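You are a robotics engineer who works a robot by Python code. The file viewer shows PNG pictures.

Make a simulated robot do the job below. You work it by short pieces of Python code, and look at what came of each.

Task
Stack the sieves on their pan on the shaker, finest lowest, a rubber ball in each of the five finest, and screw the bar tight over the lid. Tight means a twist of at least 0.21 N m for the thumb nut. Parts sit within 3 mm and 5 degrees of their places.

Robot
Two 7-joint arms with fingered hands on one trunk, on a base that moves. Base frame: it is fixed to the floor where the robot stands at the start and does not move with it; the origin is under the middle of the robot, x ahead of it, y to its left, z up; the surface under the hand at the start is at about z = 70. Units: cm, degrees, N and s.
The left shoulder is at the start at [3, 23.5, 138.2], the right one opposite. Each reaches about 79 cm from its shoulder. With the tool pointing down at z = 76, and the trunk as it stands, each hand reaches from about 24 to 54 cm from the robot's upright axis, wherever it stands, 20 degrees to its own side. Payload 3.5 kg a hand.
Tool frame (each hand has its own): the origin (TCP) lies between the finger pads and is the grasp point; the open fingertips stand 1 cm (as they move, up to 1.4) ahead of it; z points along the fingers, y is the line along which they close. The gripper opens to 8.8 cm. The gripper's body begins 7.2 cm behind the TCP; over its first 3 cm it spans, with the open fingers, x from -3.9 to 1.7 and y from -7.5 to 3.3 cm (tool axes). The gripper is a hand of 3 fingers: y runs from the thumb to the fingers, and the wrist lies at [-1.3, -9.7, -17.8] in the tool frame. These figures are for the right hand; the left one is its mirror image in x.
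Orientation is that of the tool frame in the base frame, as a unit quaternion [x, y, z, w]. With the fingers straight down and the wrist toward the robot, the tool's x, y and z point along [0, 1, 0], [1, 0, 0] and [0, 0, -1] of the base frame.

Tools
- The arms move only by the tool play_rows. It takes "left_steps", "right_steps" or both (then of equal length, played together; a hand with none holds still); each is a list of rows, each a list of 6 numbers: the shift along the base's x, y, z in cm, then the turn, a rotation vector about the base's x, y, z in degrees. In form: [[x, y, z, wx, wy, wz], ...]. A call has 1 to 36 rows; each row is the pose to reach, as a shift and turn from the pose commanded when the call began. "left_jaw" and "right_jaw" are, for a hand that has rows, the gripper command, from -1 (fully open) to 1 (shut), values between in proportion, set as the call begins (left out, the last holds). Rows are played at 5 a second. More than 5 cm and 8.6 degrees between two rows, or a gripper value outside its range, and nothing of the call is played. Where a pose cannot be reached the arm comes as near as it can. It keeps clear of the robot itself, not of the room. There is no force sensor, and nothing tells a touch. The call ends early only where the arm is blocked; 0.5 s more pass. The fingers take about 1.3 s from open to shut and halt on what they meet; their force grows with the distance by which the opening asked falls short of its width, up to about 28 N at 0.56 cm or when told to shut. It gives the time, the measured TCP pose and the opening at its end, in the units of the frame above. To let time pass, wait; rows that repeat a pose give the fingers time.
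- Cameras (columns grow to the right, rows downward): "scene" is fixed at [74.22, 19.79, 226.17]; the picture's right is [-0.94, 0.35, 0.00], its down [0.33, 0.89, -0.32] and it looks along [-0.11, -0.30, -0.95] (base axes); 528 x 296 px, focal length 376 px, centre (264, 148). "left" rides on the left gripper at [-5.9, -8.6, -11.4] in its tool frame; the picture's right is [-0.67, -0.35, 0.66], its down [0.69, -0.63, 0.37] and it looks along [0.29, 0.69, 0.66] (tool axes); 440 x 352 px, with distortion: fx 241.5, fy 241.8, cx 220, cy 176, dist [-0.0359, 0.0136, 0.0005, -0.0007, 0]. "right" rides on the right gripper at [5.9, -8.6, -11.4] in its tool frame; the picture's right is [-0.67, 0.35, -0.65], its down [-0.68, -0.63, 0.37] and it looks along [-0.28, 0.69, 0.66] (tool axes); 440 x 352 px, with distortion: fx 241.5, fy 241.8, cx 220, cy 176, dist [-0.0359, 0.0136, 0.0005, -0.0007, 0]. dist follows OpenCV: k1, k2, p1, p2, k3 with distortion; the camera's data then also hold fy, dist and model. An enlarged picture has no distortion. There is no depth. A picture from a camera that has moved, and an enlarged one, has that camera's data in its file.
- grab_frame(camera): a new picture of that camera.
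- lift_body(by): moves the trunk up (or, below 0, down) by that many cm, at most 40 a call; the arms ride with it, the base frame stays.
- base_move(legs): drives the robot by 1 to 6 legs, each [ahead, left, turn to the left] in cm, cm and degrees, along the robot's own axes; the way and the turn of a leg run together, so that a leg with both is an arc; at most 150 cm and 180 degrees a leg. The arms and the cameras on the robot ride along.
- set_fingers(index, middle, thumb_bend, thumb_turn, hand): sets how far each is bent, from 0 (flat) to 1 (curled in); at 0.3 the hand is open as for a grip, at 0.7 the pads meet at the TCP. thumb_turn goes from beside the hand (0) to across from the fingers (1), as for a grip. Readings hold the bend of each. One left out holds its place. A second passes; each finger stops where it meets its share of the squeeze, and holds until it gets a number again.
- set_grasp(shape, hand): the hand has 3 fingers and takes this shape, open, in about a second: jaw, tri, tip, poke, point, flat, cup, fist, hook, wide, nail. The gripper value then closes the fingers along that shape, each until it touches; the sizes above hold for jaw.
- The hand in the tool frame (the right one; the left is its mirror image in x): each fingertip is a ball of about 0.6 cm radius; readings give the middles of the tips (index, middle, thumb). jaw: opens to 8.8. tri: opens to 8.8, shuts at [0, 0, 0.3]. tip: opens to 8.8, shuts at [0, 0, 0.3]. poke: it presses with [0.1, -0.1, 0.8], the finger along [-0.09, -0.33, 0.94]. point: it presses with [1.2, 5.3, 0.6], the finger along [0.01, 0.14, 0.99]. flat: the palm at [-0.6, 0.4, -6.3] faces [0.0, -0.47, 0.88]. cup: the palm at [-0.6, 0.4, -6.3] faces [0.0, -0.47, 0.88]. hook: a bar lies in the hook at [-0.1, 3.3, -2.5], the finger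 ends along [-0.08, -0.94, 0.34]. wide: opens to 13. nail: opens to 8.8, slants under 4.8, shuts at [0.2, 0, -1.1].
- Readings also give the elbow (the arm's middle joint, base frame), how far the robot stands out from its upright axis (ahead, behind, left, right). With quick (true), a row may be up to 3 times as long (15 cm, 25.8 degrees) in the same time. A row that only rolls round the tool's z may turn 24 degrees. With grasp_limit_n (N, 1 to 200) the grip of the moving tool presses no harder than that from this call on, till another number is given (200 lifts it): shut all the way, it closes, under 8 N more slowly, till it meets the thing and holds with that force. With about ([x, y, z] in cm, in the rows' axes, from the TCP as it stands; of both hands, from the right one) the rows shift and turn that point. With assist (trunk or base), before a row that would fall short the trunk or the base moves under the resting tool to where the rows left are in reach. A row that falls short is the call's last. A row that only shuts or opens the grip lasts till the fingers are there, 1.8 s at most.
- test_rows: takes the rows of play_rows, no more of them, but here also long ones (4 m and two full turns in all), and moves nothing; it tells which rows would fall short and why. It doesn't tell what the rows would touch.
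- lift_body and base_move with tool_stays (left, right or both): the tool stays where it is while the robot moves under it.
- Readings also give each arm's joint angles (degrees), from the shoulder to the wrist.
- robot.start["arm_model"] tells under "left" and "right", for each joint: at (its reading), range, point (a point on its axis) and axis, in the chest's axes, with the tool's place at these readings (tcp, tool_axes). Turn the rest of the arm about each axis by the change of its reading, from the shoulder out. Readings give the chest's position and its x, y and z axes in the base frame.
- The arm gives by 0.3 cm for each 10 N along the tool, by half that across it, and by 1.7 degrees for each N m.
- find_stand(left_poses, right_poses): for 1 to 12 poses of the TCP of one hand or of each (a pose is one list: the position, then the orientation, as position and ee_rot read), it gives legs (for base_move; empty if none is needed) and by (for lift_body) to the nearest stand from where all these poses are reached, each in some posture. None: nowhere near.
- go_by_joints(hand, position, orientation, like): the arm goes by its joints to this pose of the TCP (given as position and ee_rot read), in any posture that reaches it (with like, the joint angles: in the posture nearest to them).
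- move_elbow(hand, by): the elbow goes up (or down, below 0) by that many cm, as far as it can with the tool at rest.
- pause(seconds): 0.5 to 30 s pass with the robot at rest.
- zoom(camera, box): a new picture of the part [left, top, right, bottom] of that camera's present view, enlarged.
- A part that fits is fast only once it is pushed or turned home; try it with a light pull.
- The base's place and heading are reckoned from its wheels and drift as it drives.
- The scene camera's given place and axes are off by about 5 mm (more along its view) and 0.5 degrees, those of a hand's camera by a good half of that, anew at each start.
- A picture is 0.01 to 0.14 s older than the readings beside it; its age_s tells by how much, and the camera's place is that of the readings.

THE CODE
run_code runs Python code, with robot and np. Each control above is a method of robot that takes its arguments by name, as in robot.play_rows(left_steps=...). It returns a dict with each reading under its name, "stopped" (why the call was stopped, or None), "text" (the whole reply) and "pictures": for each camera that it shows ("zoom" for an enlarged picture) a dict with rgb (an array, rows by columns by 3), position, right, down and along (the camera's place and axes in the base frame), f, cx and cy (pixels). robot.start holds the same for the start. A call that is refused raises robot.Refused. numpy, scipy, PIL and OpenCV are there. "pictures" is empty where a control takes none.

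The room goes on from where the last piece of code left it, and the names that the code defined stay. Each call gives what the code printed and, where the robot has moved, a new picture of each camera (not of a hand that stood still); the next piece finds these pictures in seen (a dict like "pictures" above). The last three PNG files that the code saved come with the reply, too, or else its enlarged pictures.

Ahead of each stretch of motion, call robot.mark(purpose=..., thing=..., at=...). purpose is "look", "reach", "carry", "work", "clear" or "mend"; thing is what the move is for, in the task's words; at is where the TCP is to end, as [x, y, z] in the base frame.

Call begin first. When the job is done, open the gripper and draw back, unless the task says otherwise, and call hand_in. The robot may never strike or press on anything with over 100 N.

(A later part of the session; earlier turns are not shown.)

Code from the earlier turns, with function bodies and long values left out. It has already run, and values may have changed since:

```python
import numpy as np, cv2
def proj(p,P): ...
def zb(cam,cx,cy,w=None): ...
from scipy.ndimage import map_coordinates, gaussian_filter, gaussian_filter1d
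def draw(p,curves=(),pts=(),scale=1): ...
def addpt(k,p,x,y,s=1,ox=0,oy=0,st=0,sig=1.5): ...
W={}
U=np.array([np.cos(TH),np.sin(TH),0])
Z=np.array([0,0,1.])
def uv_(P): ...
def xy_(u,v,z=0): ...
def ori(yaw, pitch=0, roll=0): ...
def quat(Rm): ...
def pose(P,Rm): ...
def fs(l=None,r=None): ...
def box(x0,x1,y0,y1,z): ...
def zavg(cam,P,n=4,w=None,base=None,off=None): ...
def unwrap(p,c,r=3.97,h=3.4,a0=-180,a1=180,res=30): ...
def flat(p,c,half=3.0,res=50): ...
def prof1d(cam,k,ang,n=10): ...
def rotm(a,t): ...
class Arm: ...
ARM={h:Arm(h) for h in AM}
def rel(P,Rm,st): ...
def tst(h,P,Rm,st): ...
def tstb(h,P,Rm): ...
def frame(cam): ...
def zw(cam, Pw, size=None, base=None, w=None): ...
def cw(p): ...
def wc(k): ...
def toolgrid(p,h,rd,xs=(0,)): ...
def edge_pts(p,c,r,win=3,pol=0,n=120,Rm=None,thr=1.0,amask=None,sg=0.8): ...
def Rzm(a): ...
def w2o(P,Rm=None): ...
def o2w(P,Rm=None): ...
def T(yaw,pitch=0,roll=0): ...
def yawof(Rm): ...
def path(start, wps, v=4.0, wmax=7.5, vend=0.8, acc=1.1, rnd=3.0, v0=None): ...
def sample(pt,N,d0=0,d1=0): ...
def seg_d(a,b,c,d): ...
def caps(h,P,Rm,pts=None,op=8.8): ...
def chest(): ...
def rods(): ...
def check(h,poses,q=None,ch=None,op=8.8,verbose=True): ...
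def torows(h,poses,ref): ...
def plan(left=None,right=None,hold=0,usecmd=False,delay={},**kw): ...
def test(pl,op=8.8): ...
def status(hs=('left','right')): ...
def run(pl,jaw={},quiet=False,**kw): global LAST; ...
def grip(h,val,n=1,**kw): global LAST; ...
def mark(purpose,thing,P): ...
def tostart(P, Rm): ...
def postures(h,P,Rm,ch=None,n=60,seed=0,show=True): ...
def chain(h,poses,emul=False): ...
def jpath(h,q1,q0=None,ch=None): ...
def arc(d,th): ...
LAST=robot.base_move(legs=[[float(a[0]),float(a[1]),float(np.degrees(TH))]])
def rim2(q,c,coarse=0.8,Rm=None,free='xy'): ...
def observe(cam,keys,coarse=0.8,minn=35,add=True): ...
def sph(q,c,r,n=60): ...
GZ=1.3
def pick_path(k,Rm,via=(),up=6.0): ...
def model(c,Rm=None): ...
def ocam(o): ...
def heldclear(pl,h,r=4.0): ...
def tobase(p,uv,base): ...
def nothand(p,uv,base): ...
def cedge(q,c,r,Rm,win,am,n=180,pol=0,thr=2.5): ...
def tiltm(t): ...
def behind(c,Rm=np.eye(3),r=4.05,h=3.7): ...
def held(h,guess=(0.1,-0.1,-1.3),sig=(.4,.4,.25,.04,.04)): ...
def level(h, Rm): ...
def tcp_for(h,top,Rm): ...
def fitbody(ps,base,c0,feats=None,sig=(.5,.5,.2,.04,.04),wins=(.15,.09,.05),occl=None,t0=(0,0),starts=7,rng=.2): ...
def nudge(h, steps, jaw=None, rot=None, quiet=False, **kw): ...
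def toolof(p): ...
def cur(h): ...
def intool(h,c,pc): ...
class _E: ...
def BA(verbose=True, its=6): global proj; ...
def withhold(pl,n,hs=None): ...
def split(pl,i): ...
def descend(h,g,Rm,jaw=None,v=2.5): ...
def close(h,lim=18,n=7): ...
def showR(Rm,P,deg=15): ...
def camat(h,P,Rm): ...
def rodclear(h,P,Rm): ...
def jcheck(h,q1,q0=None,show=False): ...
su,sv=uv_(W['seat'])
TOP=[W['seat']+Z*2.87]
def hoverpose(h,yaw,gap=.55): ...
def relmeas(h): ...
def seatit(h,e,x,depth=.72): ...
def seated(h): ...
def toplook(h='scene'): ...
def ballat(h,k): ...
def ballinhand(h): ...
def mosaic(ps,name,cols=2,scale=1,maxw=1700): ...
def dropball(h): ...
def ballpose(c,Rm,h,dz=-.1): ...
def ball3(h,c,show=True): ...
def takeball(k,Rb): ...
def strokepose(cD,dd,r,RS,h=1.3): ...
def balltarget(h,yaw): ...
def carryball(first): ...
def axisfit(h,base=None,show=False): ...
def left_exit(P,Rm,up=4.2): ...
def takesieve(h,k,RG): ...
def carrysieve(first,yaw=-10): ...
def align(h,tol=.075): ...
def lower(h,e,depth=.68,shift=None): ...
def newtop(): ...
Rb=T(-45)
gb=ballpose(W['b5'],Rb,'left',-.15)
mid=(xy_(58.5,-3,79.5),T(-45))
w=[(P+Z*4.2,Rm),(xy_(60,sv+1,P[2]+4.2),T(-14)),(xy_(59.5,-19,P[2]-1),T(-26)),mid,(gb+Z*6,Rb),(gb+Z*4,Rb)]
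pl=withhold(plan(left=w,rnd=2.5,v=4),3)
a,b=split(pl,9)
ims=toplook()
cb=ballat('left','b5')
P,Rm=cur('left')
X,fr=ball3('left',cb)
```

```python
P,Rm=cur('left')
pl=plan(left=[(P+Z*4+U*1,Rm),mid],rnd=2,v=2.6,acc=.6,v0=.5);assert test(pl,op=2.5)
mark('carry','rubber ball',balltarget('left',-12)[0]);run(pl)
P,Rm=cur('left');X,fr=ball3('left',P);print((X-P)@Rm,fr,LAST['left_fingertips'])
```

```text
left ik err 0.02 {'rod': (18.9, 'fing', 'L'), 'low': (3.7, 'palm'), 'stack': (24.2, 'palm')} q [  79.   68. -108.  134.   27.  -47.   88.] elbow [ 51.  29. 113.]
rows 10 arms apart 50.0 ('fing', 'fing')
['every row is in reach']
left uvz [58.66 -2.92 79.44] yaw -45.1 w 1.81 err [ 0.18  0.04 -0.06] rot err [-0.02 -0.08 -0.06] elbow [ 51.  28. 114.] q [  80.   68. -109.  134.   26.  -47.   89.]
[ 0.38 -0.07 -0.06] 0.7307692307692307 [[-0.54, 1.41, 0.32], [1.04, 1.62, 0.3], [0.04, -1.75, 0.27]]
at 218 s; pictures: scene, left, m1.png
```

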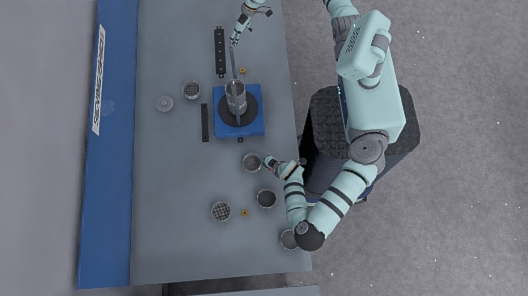

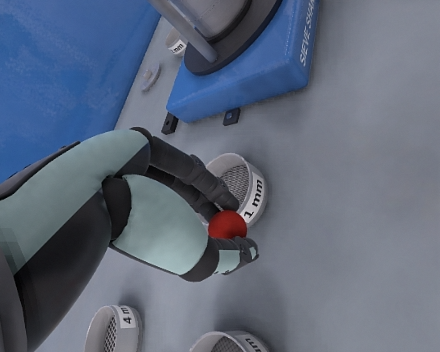

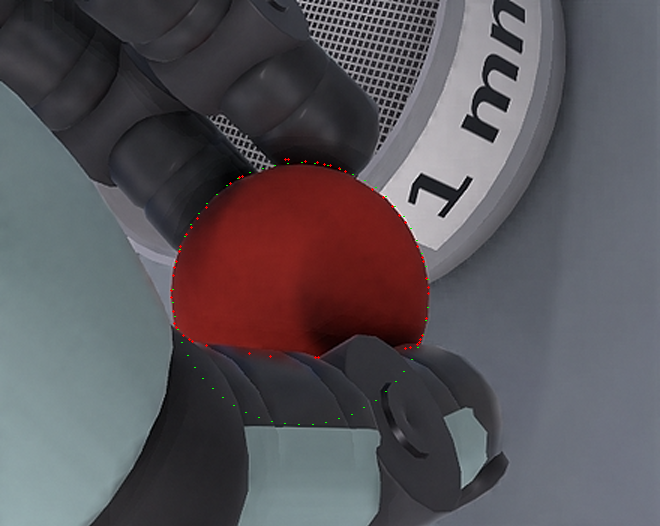

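```python
def carryball2():
    gt,Rt=balltarget('left',-12);zt_=TOP[-1][2]
    w=[(xy_(59.8,-19,zt_-1),T(-26)),(xy_(61.5,sv+1,zt_+3.2),T(-14)),(gt+Z*4.6,Rt),(gt-Z*.15,Rt)]
    pl=plan(left=w,rnd=2.3,v=2.7,acc=.6,vend=.5,v0=.6);assert test(pl,op=2.5)
    mark('carry','rubber ball',gt);run(pl)
    P,Rm=cur('left');X,fr=ball3('left',P);print((X-P)@Rm,fr,X-TOP[-1])
carryball2()
```

```text
left ik err 0.03 {'rod': (2.7, 'flange', 'L'), 'low': (11.6, 'palm'), 'stack': (4.0, 'palm')} q [108.  12. -90.  85.  84. -84. 117.] elbow [ 59.  -2. 118.]
rows 22 arms apart 20.9 ('fing', 'fing')
['every row is in reach']
left uvz [ 70.23 -32.41  92.82] yaw -11.9 w 1.75 err [-0.1   0.02  0.06] rot err [ 0.05 -0.01  0.11] elbow [ 59.  -1. 119.] q [108.  13. -90.  86.  84. -84. 118.]
[ 0.2  -0.36 -0.43] 0.625 [-0.39  0.23 -1.11]
at 224 s; pictures: scene, left, m1.png
```

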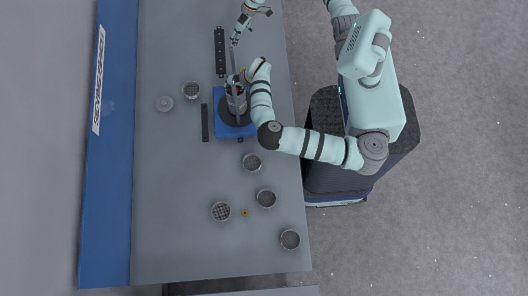

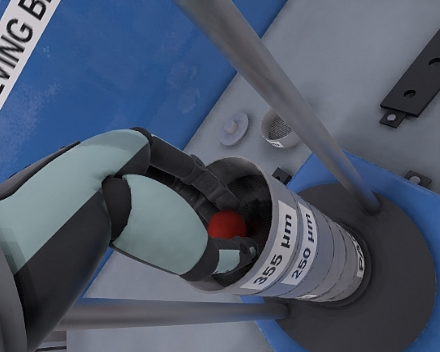

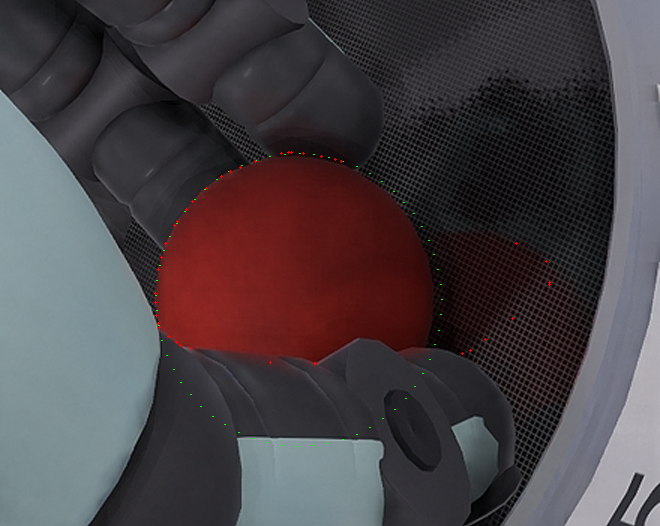

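```python
mark('clear','rubber ball',cur('left')[0]+Z*4.5)
nudge('left',[-Z*.05,-Z*.1,-Z*.1,-Z*.1],jaw=.3,quiet=True);print(LAST['left_width'])
def gosieve(k,RG,via,release):
    P,Rm=cur('left');g=wc(k)-Z*GZ
    w=[(P+Z*4.2,Rm),(xy_(60,sv+1,P[2]+4.2),T(-14)),(xy_(60,-19,P[2]),T(-24))]+via+[(g+Z*7.5,RG),(g+Z*4.5,RG)]
    pl=plan(left=w,rnd=2.5,v=4.2)
    if release: pl=withhold(pl,3)
    assert test(pl);assert 'every row' in chain('left',w+[(g,RG)])[0]
    if release:
        a,b=split(pl,9);mark('clear','sieve',w[1][0]);run(a,jaw={'left':-1},quiet=True)
    else:
        a,b=split(pl,4);run(a,quiet=True)
    mark('reach','sieve',g);run(b,jaw={'left':-1})
RG=T(-35)
gosieve('F',RG,[(xy_(62.5,-3,86),T(-35))],False)
ims=toplook();mosaic(ims,'m1.png')
```

```text
3.02
left ik err 0.03 {'rod': (2.7, 'flange', 'L'), 'low': (8.9, 'palm'), 'stack': (5.8, 'palm')} q [  70.   83. -104.  125.   20.  -30.   81.] elbow [ 44.  33. 115.]
rows 18 arms apart 21.1 ('fing', 'fing')
['every row is in reach']
left uvz [61.16  8.19 77.07] yaw -34.8 w 8.71 err [-0.26 -0.08 -0.2 ] rot err [ 0.03 -0.08  0.22] elbow [ 44.  33. 114.] q [  68.   83. -104.  126.   19.  -31.   82.]
top [ 0.14 -0.05  0.  ] 94.36582181981198 tilt [-0.63  0.11] 238 238
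at 231 s; pictures: scene, left, m1.png
```

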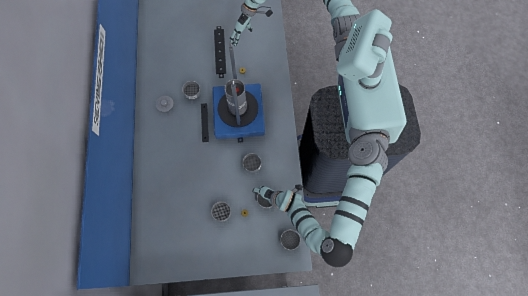

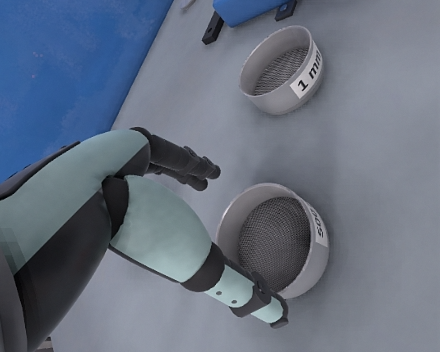

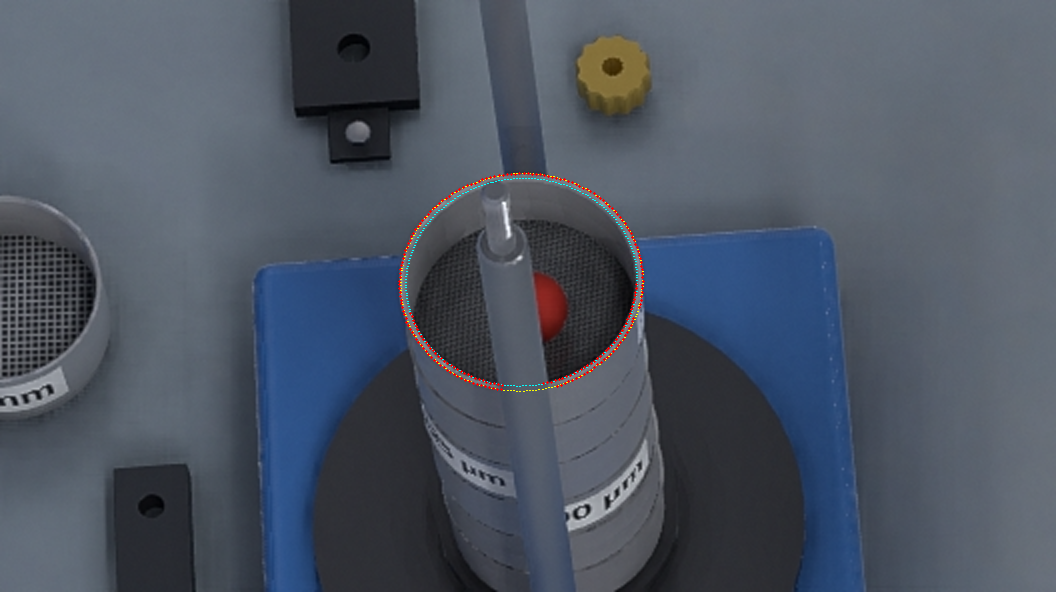

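```python
def carrysieve(first,yaw=-10):
    hov,Rh=hoverpose('left',yaw,.55);zc=hov[2]+1.2
    wl=first+[(xy_(60,-19,zc-2.5),T(-22)),(xy_(60,sv+2,zc),T(-13)),(hov-U*3+Z*1,Rh),(hov,Rh)]
    pl=plan(left=wl,vend=.5,v=4,rnd=2.5);ok=test(pl);heldclear(pl,'left');assert ok
    mark('carry','sieve',hov-Z*1.2);run(pl)
TOP[-1][:2]+=[.1,0]
ims=takesieve('left','F',RG);P,Rm=cur('left')
carrysieve([(P+Z*7,Rm),(xy_(62.5,-3,86),T(-33))])
e,x,y,im=align('left');ax,okk=axisfit('left');print('below off axis',uv_(y[:2]-ax));mosaic(im,'m1.png')
```

```text
F [-0.19  0.03  0.03] 140 141
left uvz [61.37  8.34 72.67] yaw -35.3 w 8.75 err [ 0.17  0.08 -0.03] rot err [ 0.06 -0.07 -0.33] elbow [ 45.  33. 111.] q [  62.   78. -102.  119.   10.  -29.   86.]
left width 7.61 [[-0.51, 4.27, 0.34], [1.02, 4.08, 0.33], [-0.06, -4.59, 0.21]] None
held [ 0.16 -0.28 -1.38] tilt [-0.23  0.05] n 170 177 sd [0.01 0.01 0.03] [0.22 0.12] bottom [ 0.14 -0.27  2.22]
left ik err 0.02 {'rod': (2.7, 'flange', 'L'), 'low': (5.8, 'palm'), 'stack': (8.4, 'palm')} q [113.  14. -89.  84.  92. -86. 116.] elbow [ 59.  -2. 122.]
rows 19 arms apart 21.4 ('cam', 'cam')
['every row is in reach']
held to rods 2.6
left uvz [ 70.86 -32.46  96.95] yaw -9.6 w 7.69 err [ 0.14 -0.06 -0.18] rot err [-0.03 -0.29  0.4 ] elbow [ 58.  -2. 122.] q [114.  14. -90.  85.  91. -86. 118.]
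held [ 0.2  -0.22 -1.24] tilt [-1.93  0.46] n 152 170 sd [0.02 0.01 0.03] [0.19 0.11] bottom [ 0.06 -0.2   2.36]
below [ 0.04 -0.03 -0.  ] n 135 148 sd [0.02 0.01 0.05] | foot - rim [ 0.15 -0.14  0.24]
held [ 0.22 -0.23 -1.22] tilt [-0.03  0.06] n 150 174 sd [0.01 0.01 0.03] [0.19 0.11] bottom [ 0.09 -0.2   2.38]
below [-0.07 -0.05  0.03] n 118 134 sd [0.02 0.01 0.05] | foot - rim [-0.1   0.02  0.33]
held [ 0.23 -0.23 -1.22] tilt [-0.08  0.  ] n 154 178 sd [0.01 0.01 0.02] [0.19 0.11] bottom [ 0.09 -0.2   2.38]
below [ 0.   -0.03 -0.03] n 144 159 sd [0.02 0.01 0.05] | foot - rim [0.03 0.1  0.26]
held [ 0.19 -0.25 -1.27] tilt [-0.53  0.45] n 155 177 sd [0.01 0.01 0.03] [0.2  0.11] bottom [ 0.02 -0.24  2.33]
below [-0.06 -0.04 -0.04] n 137 151 sd [0.02 0.01 0.05] | foot - rim [-0.01 -0.07  0.35]
axis [-0.05 -0.02] r 0.743 res [-0.01  0.01  0.01 -0.01] [(np.int64(25), 32), (np.int64(23), 32), (np.int64(91), 108), (np.int64(89), 108)]
below off axis [0.1  0.01]
at 241 s; pictures: scene, left, m1.png
```

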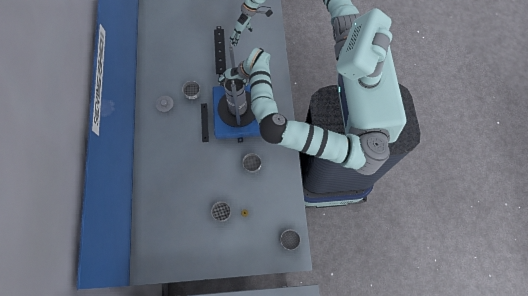

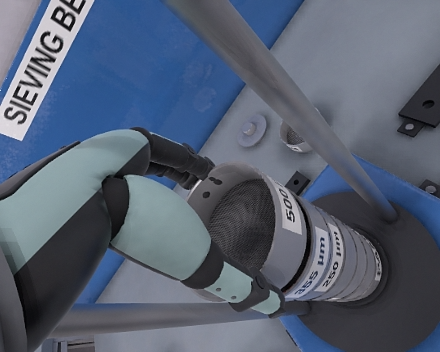

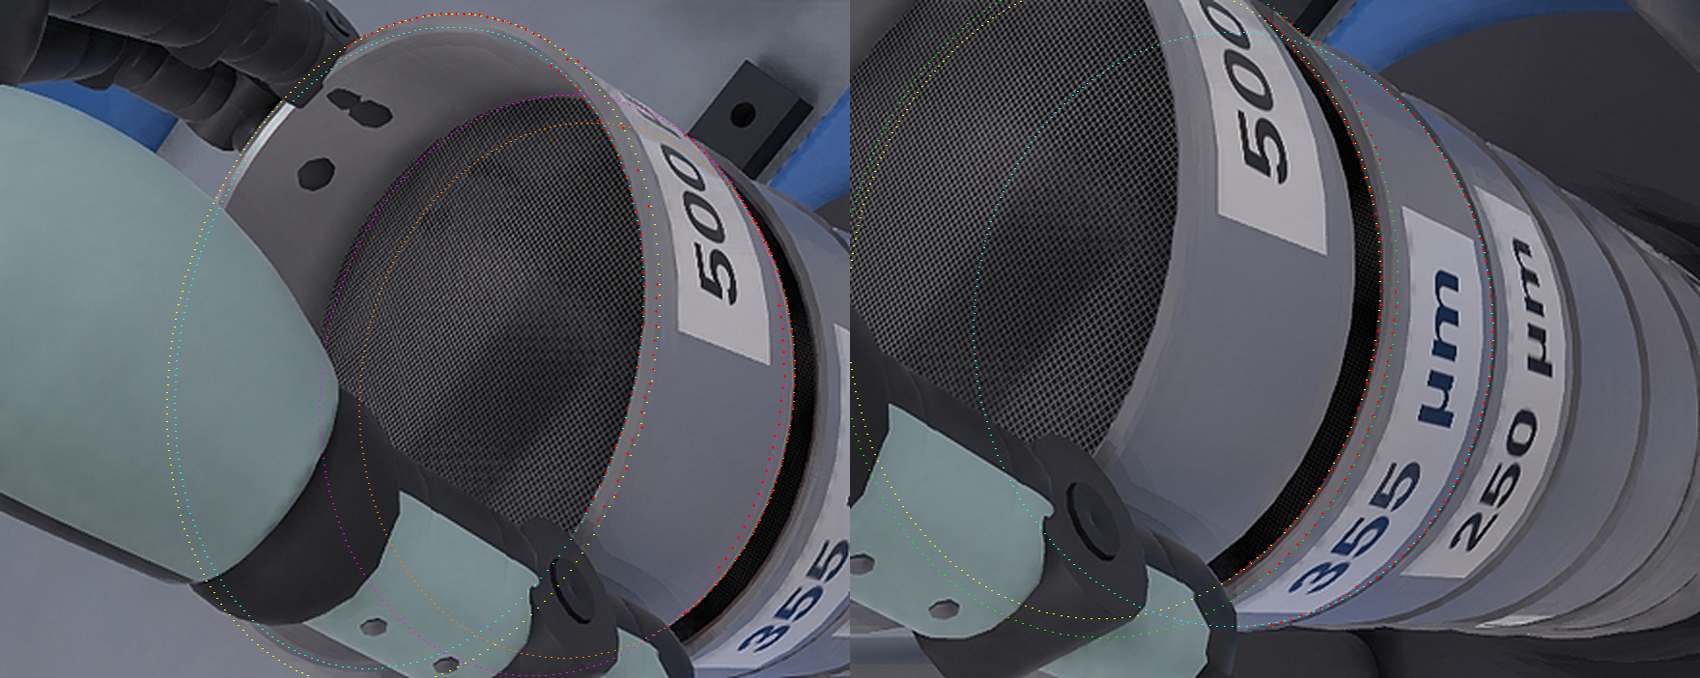

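```python
import inspect
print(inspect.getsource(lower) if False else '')
print(e, ax, y)
good,x2,y,im=lower('left',e,shift=(ax-y[:2]))
print(good,x2,y)
```

```text
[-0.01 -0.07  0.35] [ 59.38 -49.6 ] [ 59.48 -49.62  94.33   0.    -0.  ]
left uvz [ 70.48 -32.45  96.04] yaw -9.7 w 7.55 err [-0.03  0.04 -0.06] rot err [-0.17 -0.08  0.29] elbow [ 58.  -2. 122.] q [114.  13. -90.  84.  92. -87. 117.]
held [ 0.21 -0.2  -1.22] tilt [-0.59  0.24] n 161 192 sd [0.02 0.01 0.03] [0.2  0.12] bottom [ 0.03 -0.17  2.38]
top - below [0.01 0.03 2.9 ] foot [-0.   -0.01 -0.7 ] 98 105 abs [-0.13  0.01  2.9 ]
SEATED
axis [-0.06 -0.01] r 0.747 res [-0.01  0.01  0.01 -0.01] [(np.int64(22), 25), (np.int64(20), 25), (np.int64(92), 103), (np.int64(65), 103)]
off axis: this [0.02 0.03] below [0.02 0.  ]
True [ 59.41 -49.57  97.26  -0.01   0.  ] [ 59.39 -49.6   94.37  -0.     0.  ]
at 242 s; pictures: scene, left, 1305_zoom.png, 1307_zoom.png, 1308_zoom.png
```

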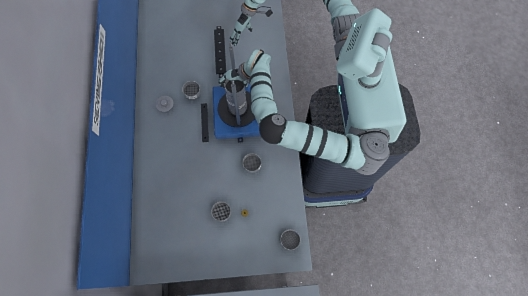

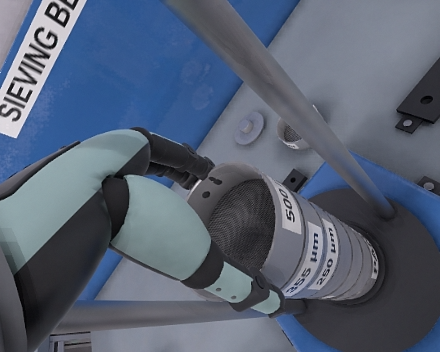

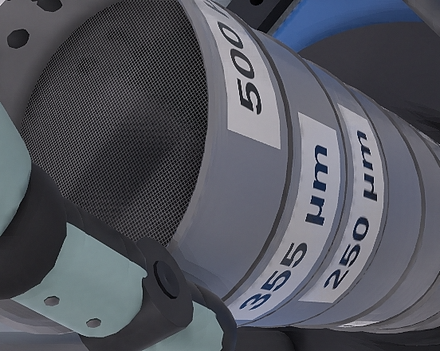

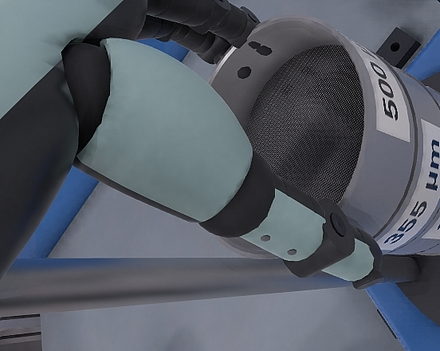

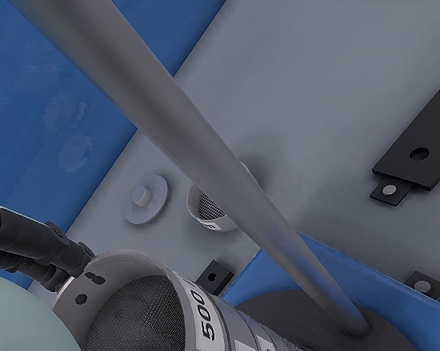

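```python
newtop()
print(TOP[-1], len(TOP))
import inspect
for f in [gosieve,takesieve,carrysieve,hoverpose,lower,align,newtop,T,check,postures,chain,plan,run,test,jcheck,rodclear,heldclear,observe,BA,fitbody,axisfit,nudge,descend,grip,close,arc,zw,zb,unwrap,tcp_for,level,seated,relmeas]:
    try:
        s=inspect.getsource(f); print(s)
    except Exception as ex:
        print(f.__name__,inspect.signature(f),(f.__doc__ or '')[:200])
print(RG.as_matrix() if hasattr(RG,'as_matrix') else RG)
```

```text
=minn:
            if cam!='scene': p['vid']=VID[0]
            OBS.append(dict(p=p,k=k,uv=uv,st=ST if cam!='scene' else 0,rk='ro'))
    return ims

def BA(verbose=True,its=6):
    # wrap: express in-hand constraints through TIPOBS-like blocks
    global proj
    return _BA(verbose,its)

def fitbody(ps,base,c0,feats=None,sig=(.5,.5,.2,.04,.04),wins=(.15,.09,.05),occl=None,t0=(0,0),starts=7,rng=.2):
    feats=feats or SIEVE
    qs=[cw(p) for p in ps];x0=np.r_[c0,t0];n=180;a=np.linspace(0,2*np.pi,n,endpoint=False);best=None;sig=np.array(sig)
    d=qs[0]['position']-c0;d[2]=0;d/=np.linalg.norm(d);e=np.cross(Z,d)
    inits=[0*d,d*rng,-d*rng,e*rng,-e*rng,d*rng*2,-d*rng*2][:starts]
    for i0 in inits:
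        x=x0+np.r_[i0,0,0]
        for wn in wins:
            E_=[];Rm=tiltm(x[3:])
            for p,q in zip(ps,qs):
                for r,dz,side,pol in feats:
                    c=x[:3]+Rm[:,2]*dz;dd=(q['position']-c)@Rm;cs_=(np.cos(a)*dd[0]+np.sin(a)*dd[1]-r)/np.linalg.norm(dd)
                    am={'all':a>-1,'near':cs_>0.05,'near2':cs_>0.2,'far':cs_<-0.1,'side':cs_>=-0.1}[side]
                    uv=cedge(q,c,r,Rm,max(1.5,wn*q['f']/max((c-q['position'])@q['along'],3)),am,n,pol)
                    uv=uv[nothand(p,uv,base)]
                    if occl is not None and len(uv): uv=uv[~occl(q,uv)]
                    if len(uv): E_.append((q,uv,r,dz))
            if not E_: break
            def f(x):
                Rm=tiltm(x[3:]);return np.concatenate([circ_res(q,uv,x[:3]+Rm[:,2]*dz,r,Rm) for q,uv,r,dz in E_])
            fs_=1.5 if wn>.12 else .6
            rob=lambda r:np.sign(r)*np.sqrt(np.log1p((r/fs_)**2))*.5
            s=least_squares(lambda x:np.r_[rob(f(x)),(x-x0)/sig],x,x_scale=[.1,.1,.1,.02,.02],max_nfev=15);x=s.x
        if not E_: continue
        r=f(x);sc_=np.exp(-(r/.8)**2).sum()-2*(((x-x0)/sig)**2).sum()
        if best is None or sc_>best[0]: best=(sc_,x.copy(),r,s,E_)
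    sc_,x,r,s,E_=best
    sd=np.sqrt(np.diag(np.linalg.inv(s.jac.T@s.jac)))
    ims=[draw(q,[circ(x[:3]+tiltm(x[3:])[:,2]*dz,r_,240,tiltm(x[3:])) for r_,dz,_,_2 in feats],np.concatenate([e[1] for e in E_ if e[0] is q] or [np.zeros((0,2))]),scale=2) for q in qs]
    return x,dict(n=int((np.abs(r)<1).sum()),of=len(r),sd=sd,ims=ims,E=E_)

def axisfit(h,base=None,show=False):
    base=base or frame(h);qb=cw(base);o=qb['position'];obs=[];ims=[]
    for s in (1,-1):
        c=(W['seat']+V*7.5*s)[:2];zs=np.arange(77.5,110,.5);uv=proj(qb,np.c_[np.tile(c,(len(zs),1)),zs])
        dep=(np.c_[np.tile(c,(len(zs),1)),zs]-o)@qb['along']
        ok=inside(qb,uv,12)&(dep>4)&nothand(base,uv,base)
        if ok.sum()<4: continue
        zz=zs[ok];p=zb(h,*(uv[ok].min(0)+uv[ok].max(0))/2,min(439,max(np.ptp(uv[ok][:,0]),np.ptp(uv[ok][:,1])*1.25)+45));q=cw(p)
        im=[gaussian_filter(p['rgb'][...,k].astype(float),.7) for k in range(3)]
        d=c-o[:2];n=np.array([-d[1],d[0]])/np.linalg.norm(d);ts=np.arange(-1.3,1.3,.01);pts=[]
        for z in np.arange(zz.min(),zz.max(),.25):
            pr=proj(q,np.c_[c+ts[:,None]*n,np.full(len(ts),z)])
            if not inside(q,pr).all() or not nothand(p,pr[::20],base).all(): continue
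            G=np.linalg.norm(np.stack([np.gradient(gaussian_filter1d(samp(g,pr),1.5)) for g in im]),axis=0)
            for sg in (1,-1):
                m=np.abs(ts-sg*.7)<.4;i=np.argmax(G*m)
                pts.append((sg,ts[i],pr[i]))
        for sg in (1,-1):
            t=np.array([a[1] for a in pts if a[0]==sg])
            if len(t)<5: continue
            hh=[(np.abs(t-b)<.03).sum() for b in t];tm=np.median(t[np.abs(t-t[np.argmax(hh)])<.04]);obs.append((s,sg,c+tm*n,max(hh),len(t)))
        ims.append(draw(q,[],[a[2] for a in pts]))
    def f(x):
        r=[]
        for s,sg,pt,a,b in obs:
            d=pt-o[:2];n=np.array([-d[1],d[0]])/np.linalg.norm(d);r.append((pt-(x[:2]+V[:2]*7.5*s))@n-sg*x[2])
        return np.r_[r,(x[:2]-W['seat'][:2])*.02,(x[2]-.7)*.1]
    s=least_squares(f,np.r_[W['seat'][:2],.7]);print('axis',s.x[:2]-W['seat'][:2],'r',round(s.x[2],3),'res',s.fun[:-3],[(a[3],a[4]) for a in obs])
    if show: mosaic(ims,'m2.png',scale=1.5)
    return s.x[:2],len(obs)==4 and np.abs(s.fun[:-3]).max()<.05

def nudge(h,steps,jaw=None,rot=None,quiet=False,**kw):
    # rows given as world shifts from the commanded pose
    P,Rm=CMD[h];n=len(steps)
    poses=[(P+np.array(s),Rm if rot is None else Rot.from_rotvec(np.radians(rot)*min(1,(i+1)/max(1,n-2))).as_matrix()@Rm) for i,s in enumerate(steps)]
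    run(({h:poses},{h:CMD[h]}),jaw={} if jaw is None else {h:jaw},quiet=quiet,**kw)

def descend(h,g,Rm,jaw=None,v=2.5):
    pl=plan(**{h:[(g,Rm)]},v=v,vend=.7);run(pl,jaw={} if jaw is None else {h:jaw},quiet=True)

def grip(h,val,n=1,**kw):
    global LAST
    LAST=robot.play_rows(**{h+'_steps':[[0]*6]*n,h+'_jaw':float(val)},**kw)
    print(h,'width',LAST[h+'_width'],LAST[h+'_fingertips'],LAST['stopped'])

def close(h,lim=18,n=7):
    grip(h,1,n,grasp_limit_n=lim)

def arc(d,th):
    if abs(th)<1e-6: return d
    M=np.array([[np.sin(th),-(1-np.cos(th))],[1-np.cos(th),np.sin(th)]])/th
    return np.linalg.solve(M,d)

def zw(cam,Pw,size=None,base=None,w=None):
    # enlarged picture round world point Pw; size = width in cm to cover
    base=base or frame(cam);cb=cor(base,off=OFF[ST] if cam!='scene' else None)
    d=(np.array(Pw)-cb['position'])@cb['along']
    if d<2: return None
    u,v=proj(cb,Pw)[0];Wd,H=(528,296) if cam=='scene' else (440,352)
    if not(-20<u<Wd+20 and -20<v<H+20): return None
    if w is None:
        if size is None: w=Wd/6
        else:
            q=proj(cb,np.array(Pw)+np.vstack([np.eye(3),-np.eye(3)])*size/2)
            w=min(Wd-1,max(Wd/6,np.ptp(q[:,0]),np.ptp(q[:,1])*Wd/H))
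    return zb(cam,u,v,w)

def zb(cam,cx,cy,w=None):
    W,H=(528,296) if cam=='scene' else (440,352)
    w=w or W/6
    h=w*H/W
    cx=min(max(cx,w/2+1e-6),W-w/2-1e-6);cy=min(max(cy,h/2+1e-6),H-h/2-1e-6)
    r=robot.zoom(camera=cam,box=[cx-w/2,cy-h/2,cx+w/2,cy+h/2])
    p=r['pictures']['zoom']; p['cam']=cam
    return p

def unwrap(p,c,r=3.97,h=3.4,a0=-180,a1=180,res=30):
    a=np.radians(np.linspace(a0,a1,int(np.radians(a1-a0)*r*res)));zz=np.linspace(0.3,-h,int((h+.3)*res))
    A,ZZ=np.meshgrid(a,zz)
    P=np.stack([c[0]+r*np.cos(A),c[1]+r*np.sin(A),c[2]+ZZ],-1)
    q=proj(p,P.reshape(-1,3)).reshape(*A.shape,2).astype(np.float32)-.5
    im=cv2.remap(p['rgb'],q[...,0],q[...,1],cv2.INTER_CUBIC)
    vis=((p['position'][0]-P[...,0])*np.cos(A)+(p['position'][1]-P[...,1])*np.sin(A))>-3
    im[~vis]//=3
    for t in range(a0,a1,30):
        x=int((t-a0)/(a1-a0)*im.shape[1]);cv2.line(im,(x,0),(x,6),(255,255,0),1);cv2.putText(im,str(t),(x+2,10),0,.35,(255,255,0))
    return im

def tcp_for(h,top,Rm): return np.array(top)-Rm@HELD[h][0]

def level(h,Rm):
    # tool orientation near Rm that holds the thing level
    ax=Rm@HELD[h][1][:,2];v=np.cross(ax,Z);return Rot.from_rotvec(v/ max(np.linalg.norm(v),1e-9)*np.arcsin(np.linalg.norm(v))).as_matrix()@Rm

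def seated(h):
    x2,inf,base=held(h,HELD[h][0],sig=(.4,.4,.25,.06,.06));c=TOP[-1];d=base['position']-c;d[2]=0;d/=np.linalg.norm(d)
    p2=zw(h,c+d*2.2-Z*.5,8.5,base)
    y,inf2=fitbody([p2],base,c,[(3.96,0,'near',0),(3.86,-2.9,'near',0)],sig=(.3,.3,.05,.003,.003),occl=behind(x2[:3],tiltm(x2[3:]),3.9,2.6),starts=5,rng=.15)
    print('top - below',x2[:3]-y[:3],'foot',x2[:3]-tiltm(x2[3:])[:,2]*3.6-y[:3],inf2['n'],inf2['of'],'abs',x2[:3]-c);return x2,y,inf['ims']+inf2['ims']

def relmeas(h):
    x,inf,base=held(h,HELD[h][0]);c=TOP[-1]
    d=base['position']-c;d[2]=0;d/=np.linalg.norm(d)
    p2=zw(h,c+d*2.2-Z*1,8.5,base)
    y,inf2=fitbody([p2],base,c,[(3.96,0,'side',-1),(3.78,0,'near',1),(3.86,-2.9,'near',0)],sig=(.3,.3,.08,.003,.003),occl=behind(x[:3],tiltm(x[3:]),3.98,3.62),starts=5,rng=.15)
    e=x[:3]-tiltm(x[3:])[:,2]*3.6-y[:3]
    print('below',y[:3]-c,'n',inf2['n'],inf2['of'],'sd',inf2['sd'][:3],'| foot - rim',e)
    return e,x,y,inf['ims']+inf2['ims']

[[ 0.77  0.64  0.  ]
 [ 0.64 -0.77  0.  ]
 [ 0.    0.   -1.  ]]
at 242 s; pictures: none, as the robot has not moved
```

```python
P,Rm=cur('left');g=wc('J')-Z*GZ
print(uv_(g))
for yw in (-35,-20,-10,0):
    RGt=T(yw)
    w=[(P+Z*4.2,Rm),(xy_(60,sv+1,P[2]+4.2),T(-14)),(xy_(60,-19,P[2]),T(-24)),(xy_(63,-3,87),T(-35)),(xy_(61,14,83),T((yw-35)/2)),(g+Z*7.5,RGt),(g+Z*4.5,RGt),(g,RGt)]
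    pl=plan(left=w,rnd=2.5,v=4.2)
    print(yw);test(pl);print(chain('left',w))
```

```text
[53.44 25.65]
-35
left ik err 0.03 {'rod': (2.9, 'fing', 'L'), 'low': (4.4, 'palm'), 'stack': (6.0, 'palm')} q [  66.   96. -125.  109.   70.   19.   -7.] elbow [ 37.  36. 118.]
rows 24 arms apart 21.2 ('cam', 'cam')
['every row is in reach']
['every row is in reach']
-20
left ik err 0.03 {'rod': (2.9, 'fing', 'L'), 'low': (4.4, 'palm'), 'stack': (6.0, 'palm')} q [  49.   98. -106.  114.  -54.  -19.  145.] elbow [ 35.  36. 117.]
rows 24 arms apart 21.2 ('cam', 'cam')
['every row is in reach']
['every row is in reach']
-10
left ik err 0.03 {'rod': (2.9, 'fing', 'L'), 'low': (4.4, 'palm'), 'stack': (6.0, 'palm')} q [  48.   98. -106.  118.  -33.  -27.  137.] elbow [ 35.  36. 117.]
rows 24 arms apart 21.2 ('cam', 'cam')
['every row is in reach']
['every row is in reach']
0
left ik err 0.03 {'rod': (2.9, 'fing', 'L'), 'low': (4.4, 'palm'), 'stack': (6.0, 'palm')} q [  49.   97. -106.  120.  -19.  -37.  137.] elbow [ 35.  36. 116.]
rows 24 arms apart 21.2 ('cam', 'cam')
['every row is in reach']
['every row is in reach']
at 242 s; pictures: scene
```

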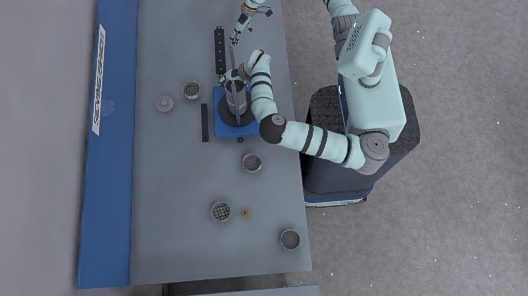

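```python
print(ARM['left'].lim.T)
def qpath(h,poses,q=None,every=2,ch=None):
    cp,cR=ch or chest();a=ARM[h];q=np.array(LAST[h+'_joint angles'] if q is None else q,float);Q=[]
    for i,(P,Rm) in enumerate(poses):
        q,e,pts=a.ik(cR.T@(P-cp),cR.T@Rm,q);Q.append(q)
        if every and i%every==0: print(i,np.round(np.r_[uv_(P),P[2]]),round(yawof(Rm)),np.round(q),round(e,2))
    Q=np.array(Q);print('max step',np.abs(np.diff(Q,axis=0)).max(0).round(0),'margin',np.minimum(Q-a.lim[:,0],a.lim[:,1]-Q).min(0).round(0));return Q
P,Rm=cur('left');g=wc('J')-Z*GZ
for yw,via in ((-10,[(xy_(63,-3,87),T(-28)),(xy_(62,14,82),T(-15))]),(-15,[(xy_(63,-3,87),T(-28)),(xy_(62,14,82),T(-15))])):
    RGt=T(yw)
    w=[(P+Z*4.2,Rm),(xy_(60,sv+1,P[2]+4.2),T(-14)),(xy_(60,-19,P[2]),T(-24))]+via+[(g+Z*7.5,RGt),(g+Z*4.5,RGt),(g,RGt)]
    pl=plan(left=w,rnd=2.5,v=4.2)
    Q=qpath('left',pl[0]['left'])
```

```text
[[ -66.  -23. -147.    2. -164. -164. -172.]
 [ 170.  147.  147.  144.  164.  164.  172.]]
0 [ 70. -32.  98.] -10 [115.  13. -89.  83.  94. -87. 116.] 0.03
2 [ 67. -32. 100.] -11 [119.  16. -88.  92.  97. -90. 122.] 0.0
4 [ 60. -30. 100.] -15 [121.  20. -88. 110.  96. -91. 134.] 0.0
6 [ 60. -22.  97.] -21 [114.  34. -91. 126.  85. -87. 130.] 0.0
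8 [ 61. -15.  94.] -25 [104.  48. -94. 135.  72. -82. 121.] 0.0
10 [62. -8. 90.] -27 [ 94.  62. -98. 138.  58. -72. 108.] 0.0
12 [63. -1. 86.] -26 [  86.   74. -101.  137.   46.  -59.   97.] 0.0
14 [62.  7. 84.] -20 [  79.   86. -103.  135.   36.  -49.   94.] 0.0
16 [61. 15. 82.] -15 [  72.   96. -105.  131.   26.  -37.   93.] 0.0
18 [57. 21. 81.] -12 [  63.  107. -105.  131.    7.  -26.  100.] 0.02
20 [53. 26. 78.] -10 [  56.  108. -107.  126.  -23.  -22.  124.] 0.01
22 [53. 26. 74.] -10 [  51.  100. -107.  119.  -32.  -27.  136.] 0.0
max step [ 5.  7.  2.  9. 16.  8. 13.] margin [49. 36. 39.  6. 67. 73. 34.]
0 [ 70. -32.  98.] -10 [115.  13. -89.  83.  94. -87. 116.] 0.03
2 [ 67. -32. 100.] -11 [119.  16. -88.  92.  97. -90. 122.] 0.0
4 [ 60. -30. 100.] -15 [121.  20. -88. 110.  96. -91. 134.] 0.0
6 [ 60. -22.  97.] -21 [114.  34. -91. 126.  85. -87. 130.] 0.0
8 [ 61. -15.  94.] -25 [104.  48. -94. 135.  72. -82. 121.] 0.0
10 [62. -8. 90.] -27 [ 94.  62. -98. 138.  58. -72. 108.] 0.0
12 [63. -1. 86.] -26 [  86.   74. -101.  137.   46.  -59.   97.] 0.0
14 [62.  7. 84.] -20 [  79.   86. -103.  135.   36.  -49.   94.] 0.0
16 [61. 15. 82.] -15 [  73.   96. -105.  131.   26.  -37.   93.] 0.0
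18 [57. 21. 81.] -15 [  64.  107. -105.  130.    6.  -22.   96.] 0.02
20 [53. 26. 78.] -15 [  56.  108. -107.  124.  -32.  -17.  127.] 0.01
22 [53. 26. 74.] -15 [  51.  100. -107.  118.  -41.  -22.  138.] 0.0
max step [ 5.  7.  2.  9. 20.  8. 17.] margin [49. 36. 40.  6. 67. 73. 32.]
at 242 s; pictures: none, as the robot has not moved
```

```python
RG=T(-10)
gosieve('J',RG,[(xy_(63,-3,87),T(-28)),(xy_(62,14,82),T(-15))],True)
base=frame('left');p=zw('left',wc('J')-Z*2.75,4,base)
p2=zw('left',wc('J')-Z*1.5,10,base)
toplook()
```

```text
left ik err 0.02 {'rod': (2.9, 'fing', 'L'), 'low': (8.9, 'palm'), 'stack': (4.4, 'palm')} q [  54.  106. -107.  124.  -26.  -23.  128.] elbow [ 33.  36. 120.]
rows 26 arms apart 20.7 ('cam', 'cam')
['every row is in reach']
left uvz [53.6  25.62 77.3 ] yaw -10.0 w 8.6 err [ 0.15 -0.07  0.03] rot err [ 0.03 -0.27  0.05] elbow [ 33.  36. 120.] q [  51.  106. -104.  125.  -24.  -24.  127.]
top [-0.   -0.03  0.  ] 97.26575057550663 tilt [-0.54 -0.15] 242 242
at 250 s; pictures: scene, left, 1345_zoom.png, 1346_zoom.png, 1348_zoom.png
```

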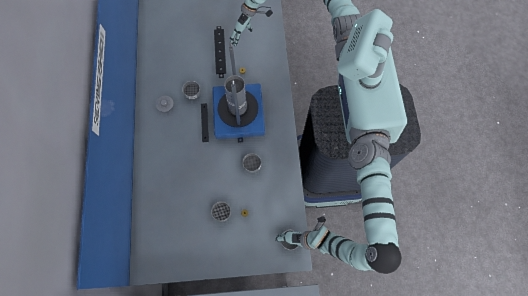

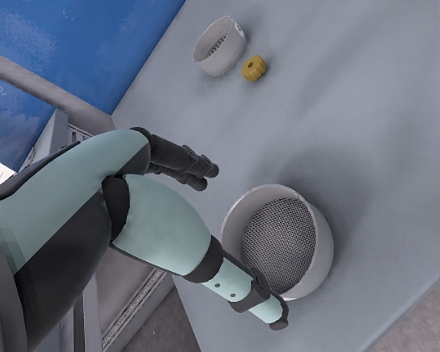

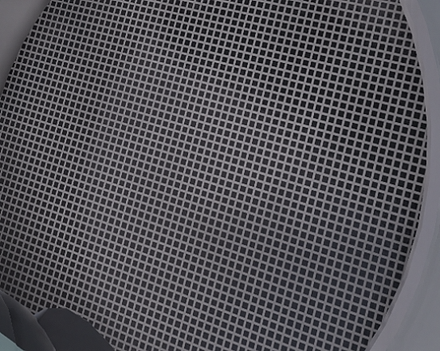

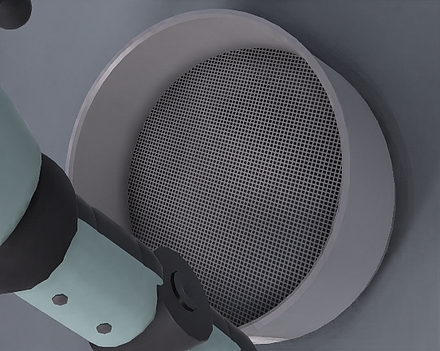

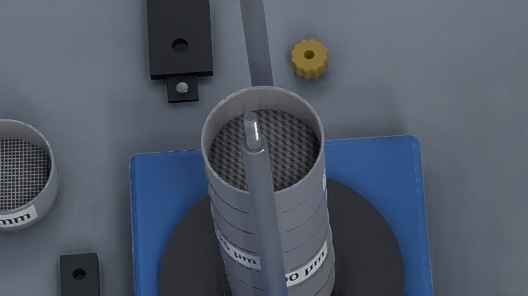

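```python
def pitch(p,c,half=1.2,res=100):
    t=np.arange(-half,half,1/res);X,Y=np.meshgrid(t,t);P=np.stack([c[0]+X,c[1]+Y,c[2]+0*X],-1)
    q=proj(cw(p),P.reshape(-1,3)).reshape(*X.shape,2).astype(np.float32)-.5
    im=cv2.remap(p['rgb'],q[...,0],q[...,1],cv2.INTER_CUBIC).mean(2);im-=gaussian_filter(im,20)
    w=np.hanning(len(t));F=np.abs(np.fft.fftshift(np.fft.fft2(im*np.outer(w,w),(2048,2048))));f=np.fft.fftshift(np.fft.fftfreq(2048,1/res))
    FX,FY=np.meshgrid(f,f);F[np.hypot(FX,FY)<1.2]=0;i=np.unravel_index(F.argmax(),F.shape);return 10/np.hypot(FX[i],FY[i])
print('pitch mm',pitch(p,wc('J')-Z*2.75))
ims=takesieve('left','J',RG);mosaic(ims,'m1.png')
```

```text
pitch mm 1.033421242415996
J [-0.01 -0.02  0.01] 170 173
left uvz [53.37 25.5  72.64] yaw -10.0 w 8.6 err [-0.15 -0.02 -0.04] rot err [ 0.09  0.53 -0.01] elbow [ 35.  37. 117.] q [  50.   98. -107.  118.  -32.  -28.  136.]
left width 7.79 [[-0.46, 4.66, 0.27], [1.03, 4.21, 0.29], [0.03, -4.49, 0.29]] None
held [ 0.16 -0.22 -1.33] tilt [-0.46 -0.06] n 173 179 sd [0.01 0.01 0.02] [0.18 0.12] bottom [ 0.15 -0.18  2.27]
at 253 s; pictures: scene, left, m1.png
```

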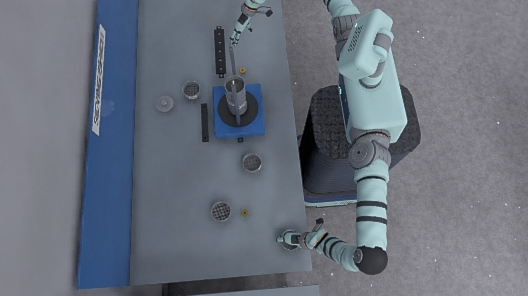

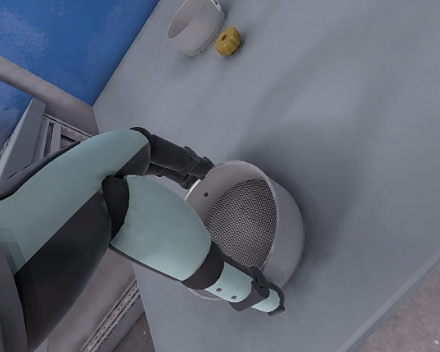

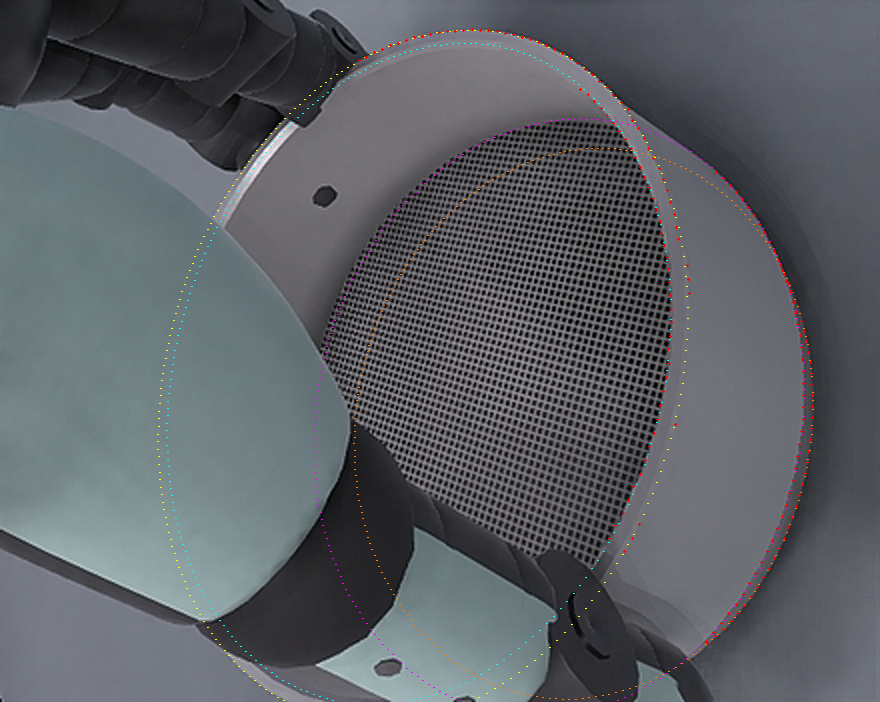

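```python
P,Rm=cur('left')
carrysieve([(P+Z*5,Rm),(xy_(62,14,82),T(-15)),(xy_(63,-3,87),T(-28))])
e,x,y,im=align('left');ax,okk=axisfit('left');print(e,np.degrees(x[3:]),ax-y[:2],okk);mosaic(im,'m1.png')
```

```text
left ik err 0.02 {'rod': (2.7, 'flange', 'L'), 'low': (5.8, 'palm'), 'stack': (8.4, 'palm')} q [118.  15. -90.  83.  97. -84. 114.] elbow [ 58.  -2. 125.]
rows 24 arms apart 22.5 ('cam', 'cam')
['every row is in reach']
held to rods 2.6
left uvz [ 70.52 -32.61 100.1 ] yaw -10.0 w 7.82 err [-0.05 -0.15  0.01] rot err [-0.11 -0.03 -0.  ] elbow [ 58.  -2. 126.] q [120.  16. -92.  85.  98. -83. 115.]
held [ 0.3  -0.13 -0.99] tilt [2.79 3.46] n 175 186 sd [0.01 0.01 0.02] [0.19 0.11] bottom [ 0.36 -0.36  2.6 ]
below [-0.05 -0.1   0.03] n 129 146 sd [0.02 0.01 0.05] | foot - rim [-0.07  0.22  0.21]
Traceback (most recent call last):
  File "code113", line 3, in <module>
    e,x,y,im=align('left');ax,okk=axisfit('left');print(e,np.degrees(x[3:]),ax-y[:2],okk);mosaic(im,'m1.png')
             ~~~~~^^^^^^^^
  File "code94", line 17, in align
    assert np.linalg.norm(e[:2])<1.0 and np.linalg.norm(tl)<3
           ^^^^^^^^^^^^^^^^^^^^^^^^^^^^^^^^^^^^^^^^^^^^^^^^^^
AssertionError
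at 258 s; pictures: scene, left, 1368_zoom.png, 1369_zoom.png
```

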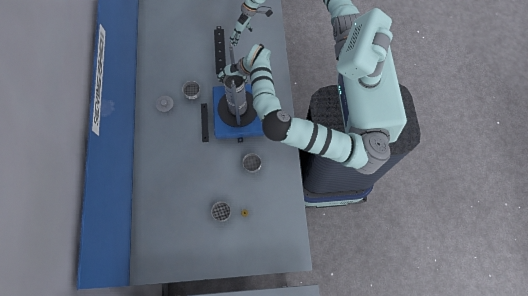

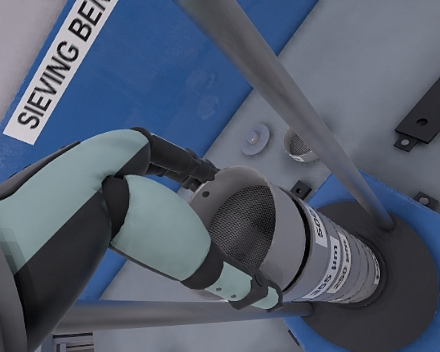

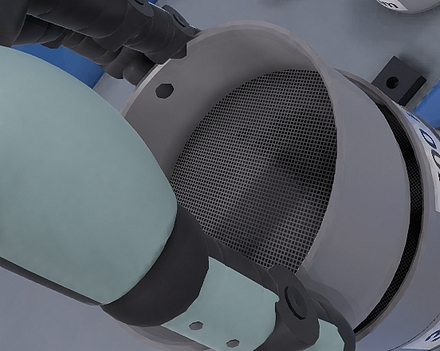

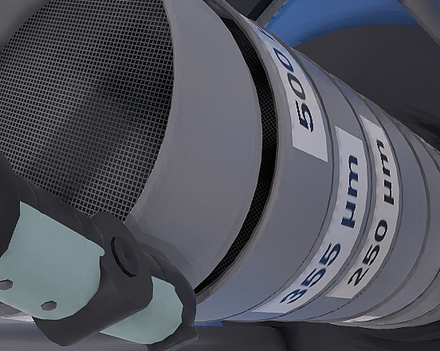

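```python
tl=np.array([2.79,3.46]);e=np.array([-.07,.22,.21]);rot=np.r_[-tl,0]
l=np.r_[-e[:2],.2]-np.cross(np.radians(rot),-Z*2.6)
nudge('left',[l*.5+Z*.15,l+Z*.05,l,l],rot=rot)
e,x,y,im=align('left');ax,okk=axisfit('left');print(e,np.degrees(x[3:]),ax-y[:2],okk);mosaic(im,'m1.png')
```

```text
left uvz [ 70.47 -32.52 100.33] yaw -9.8 w 7.71 err [0.01 0.05 0.05] rot err [-0.05 -0.12  0.14] elbow [ 58.  -2. 126.] q [121.  16. -93.  89.  92. -82. 121.]
held [ 0.31 -0.04 -0.91] tilt [-2.7   1.05] n 152 180 sd [0.01 0.01 0.02] [0.2 0.1] bottom [ 0.18 -0.26  2.68]
below [0.01 0.04 0.02] n 126 135 sd [0.02 0.01 0.05] | foot - rim [ 0.01 -0.15  0.35]
held [ 0.29 -0.04 -0.94] tilt [ 0.97 -0.18] n 165 189 sd [0.02 0.01 0.03] [0.19 0.11] bottom [ 0.2  -0.26  2.65]
below [-0.2  -0.07  0.04] n 121 151 sd [0.02 0.01 0.05] | foot - rim [0.15 0.15 0.19]
held [ 0.33 -0.05 -0.94] tilt [ 1.36 -0.27] n 164 187 sd [0.02 0.01 0.03] [0.19 0.11] bottom [ 0.27 -0.29  2.66]
below [-0.12  0.03 -0.02] n 135 143 sd [0.02 0.01 0.05] | foot - rim [0.01 0.11 0.24]
held [ 0.33 -0.02 -0.91] tilt [0.63 0.24] n 161 194 sd [0.01 0.01 0.02] [0.2  0.11] bottom [ 0.3  -0.3   2.68]
below [0.06 0.06 0.02] n 122 134 sd [0.02 0.01 0.05] | foot - rim [-0.06 -0.03  0.41]
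axis [0.06 0.04] r 0.744 res [-0.01  0.01  0.01 -0.01] [(np.int64(33), 44), (np.int64(37), 44), (np.int64(101), 122), (np.int64(91), 122)]
[-0.06 -0.03  0.41] [0.63 0.24] [-0.   -0.01] True
at 262 s; pictures: scene, left, m1.png
```

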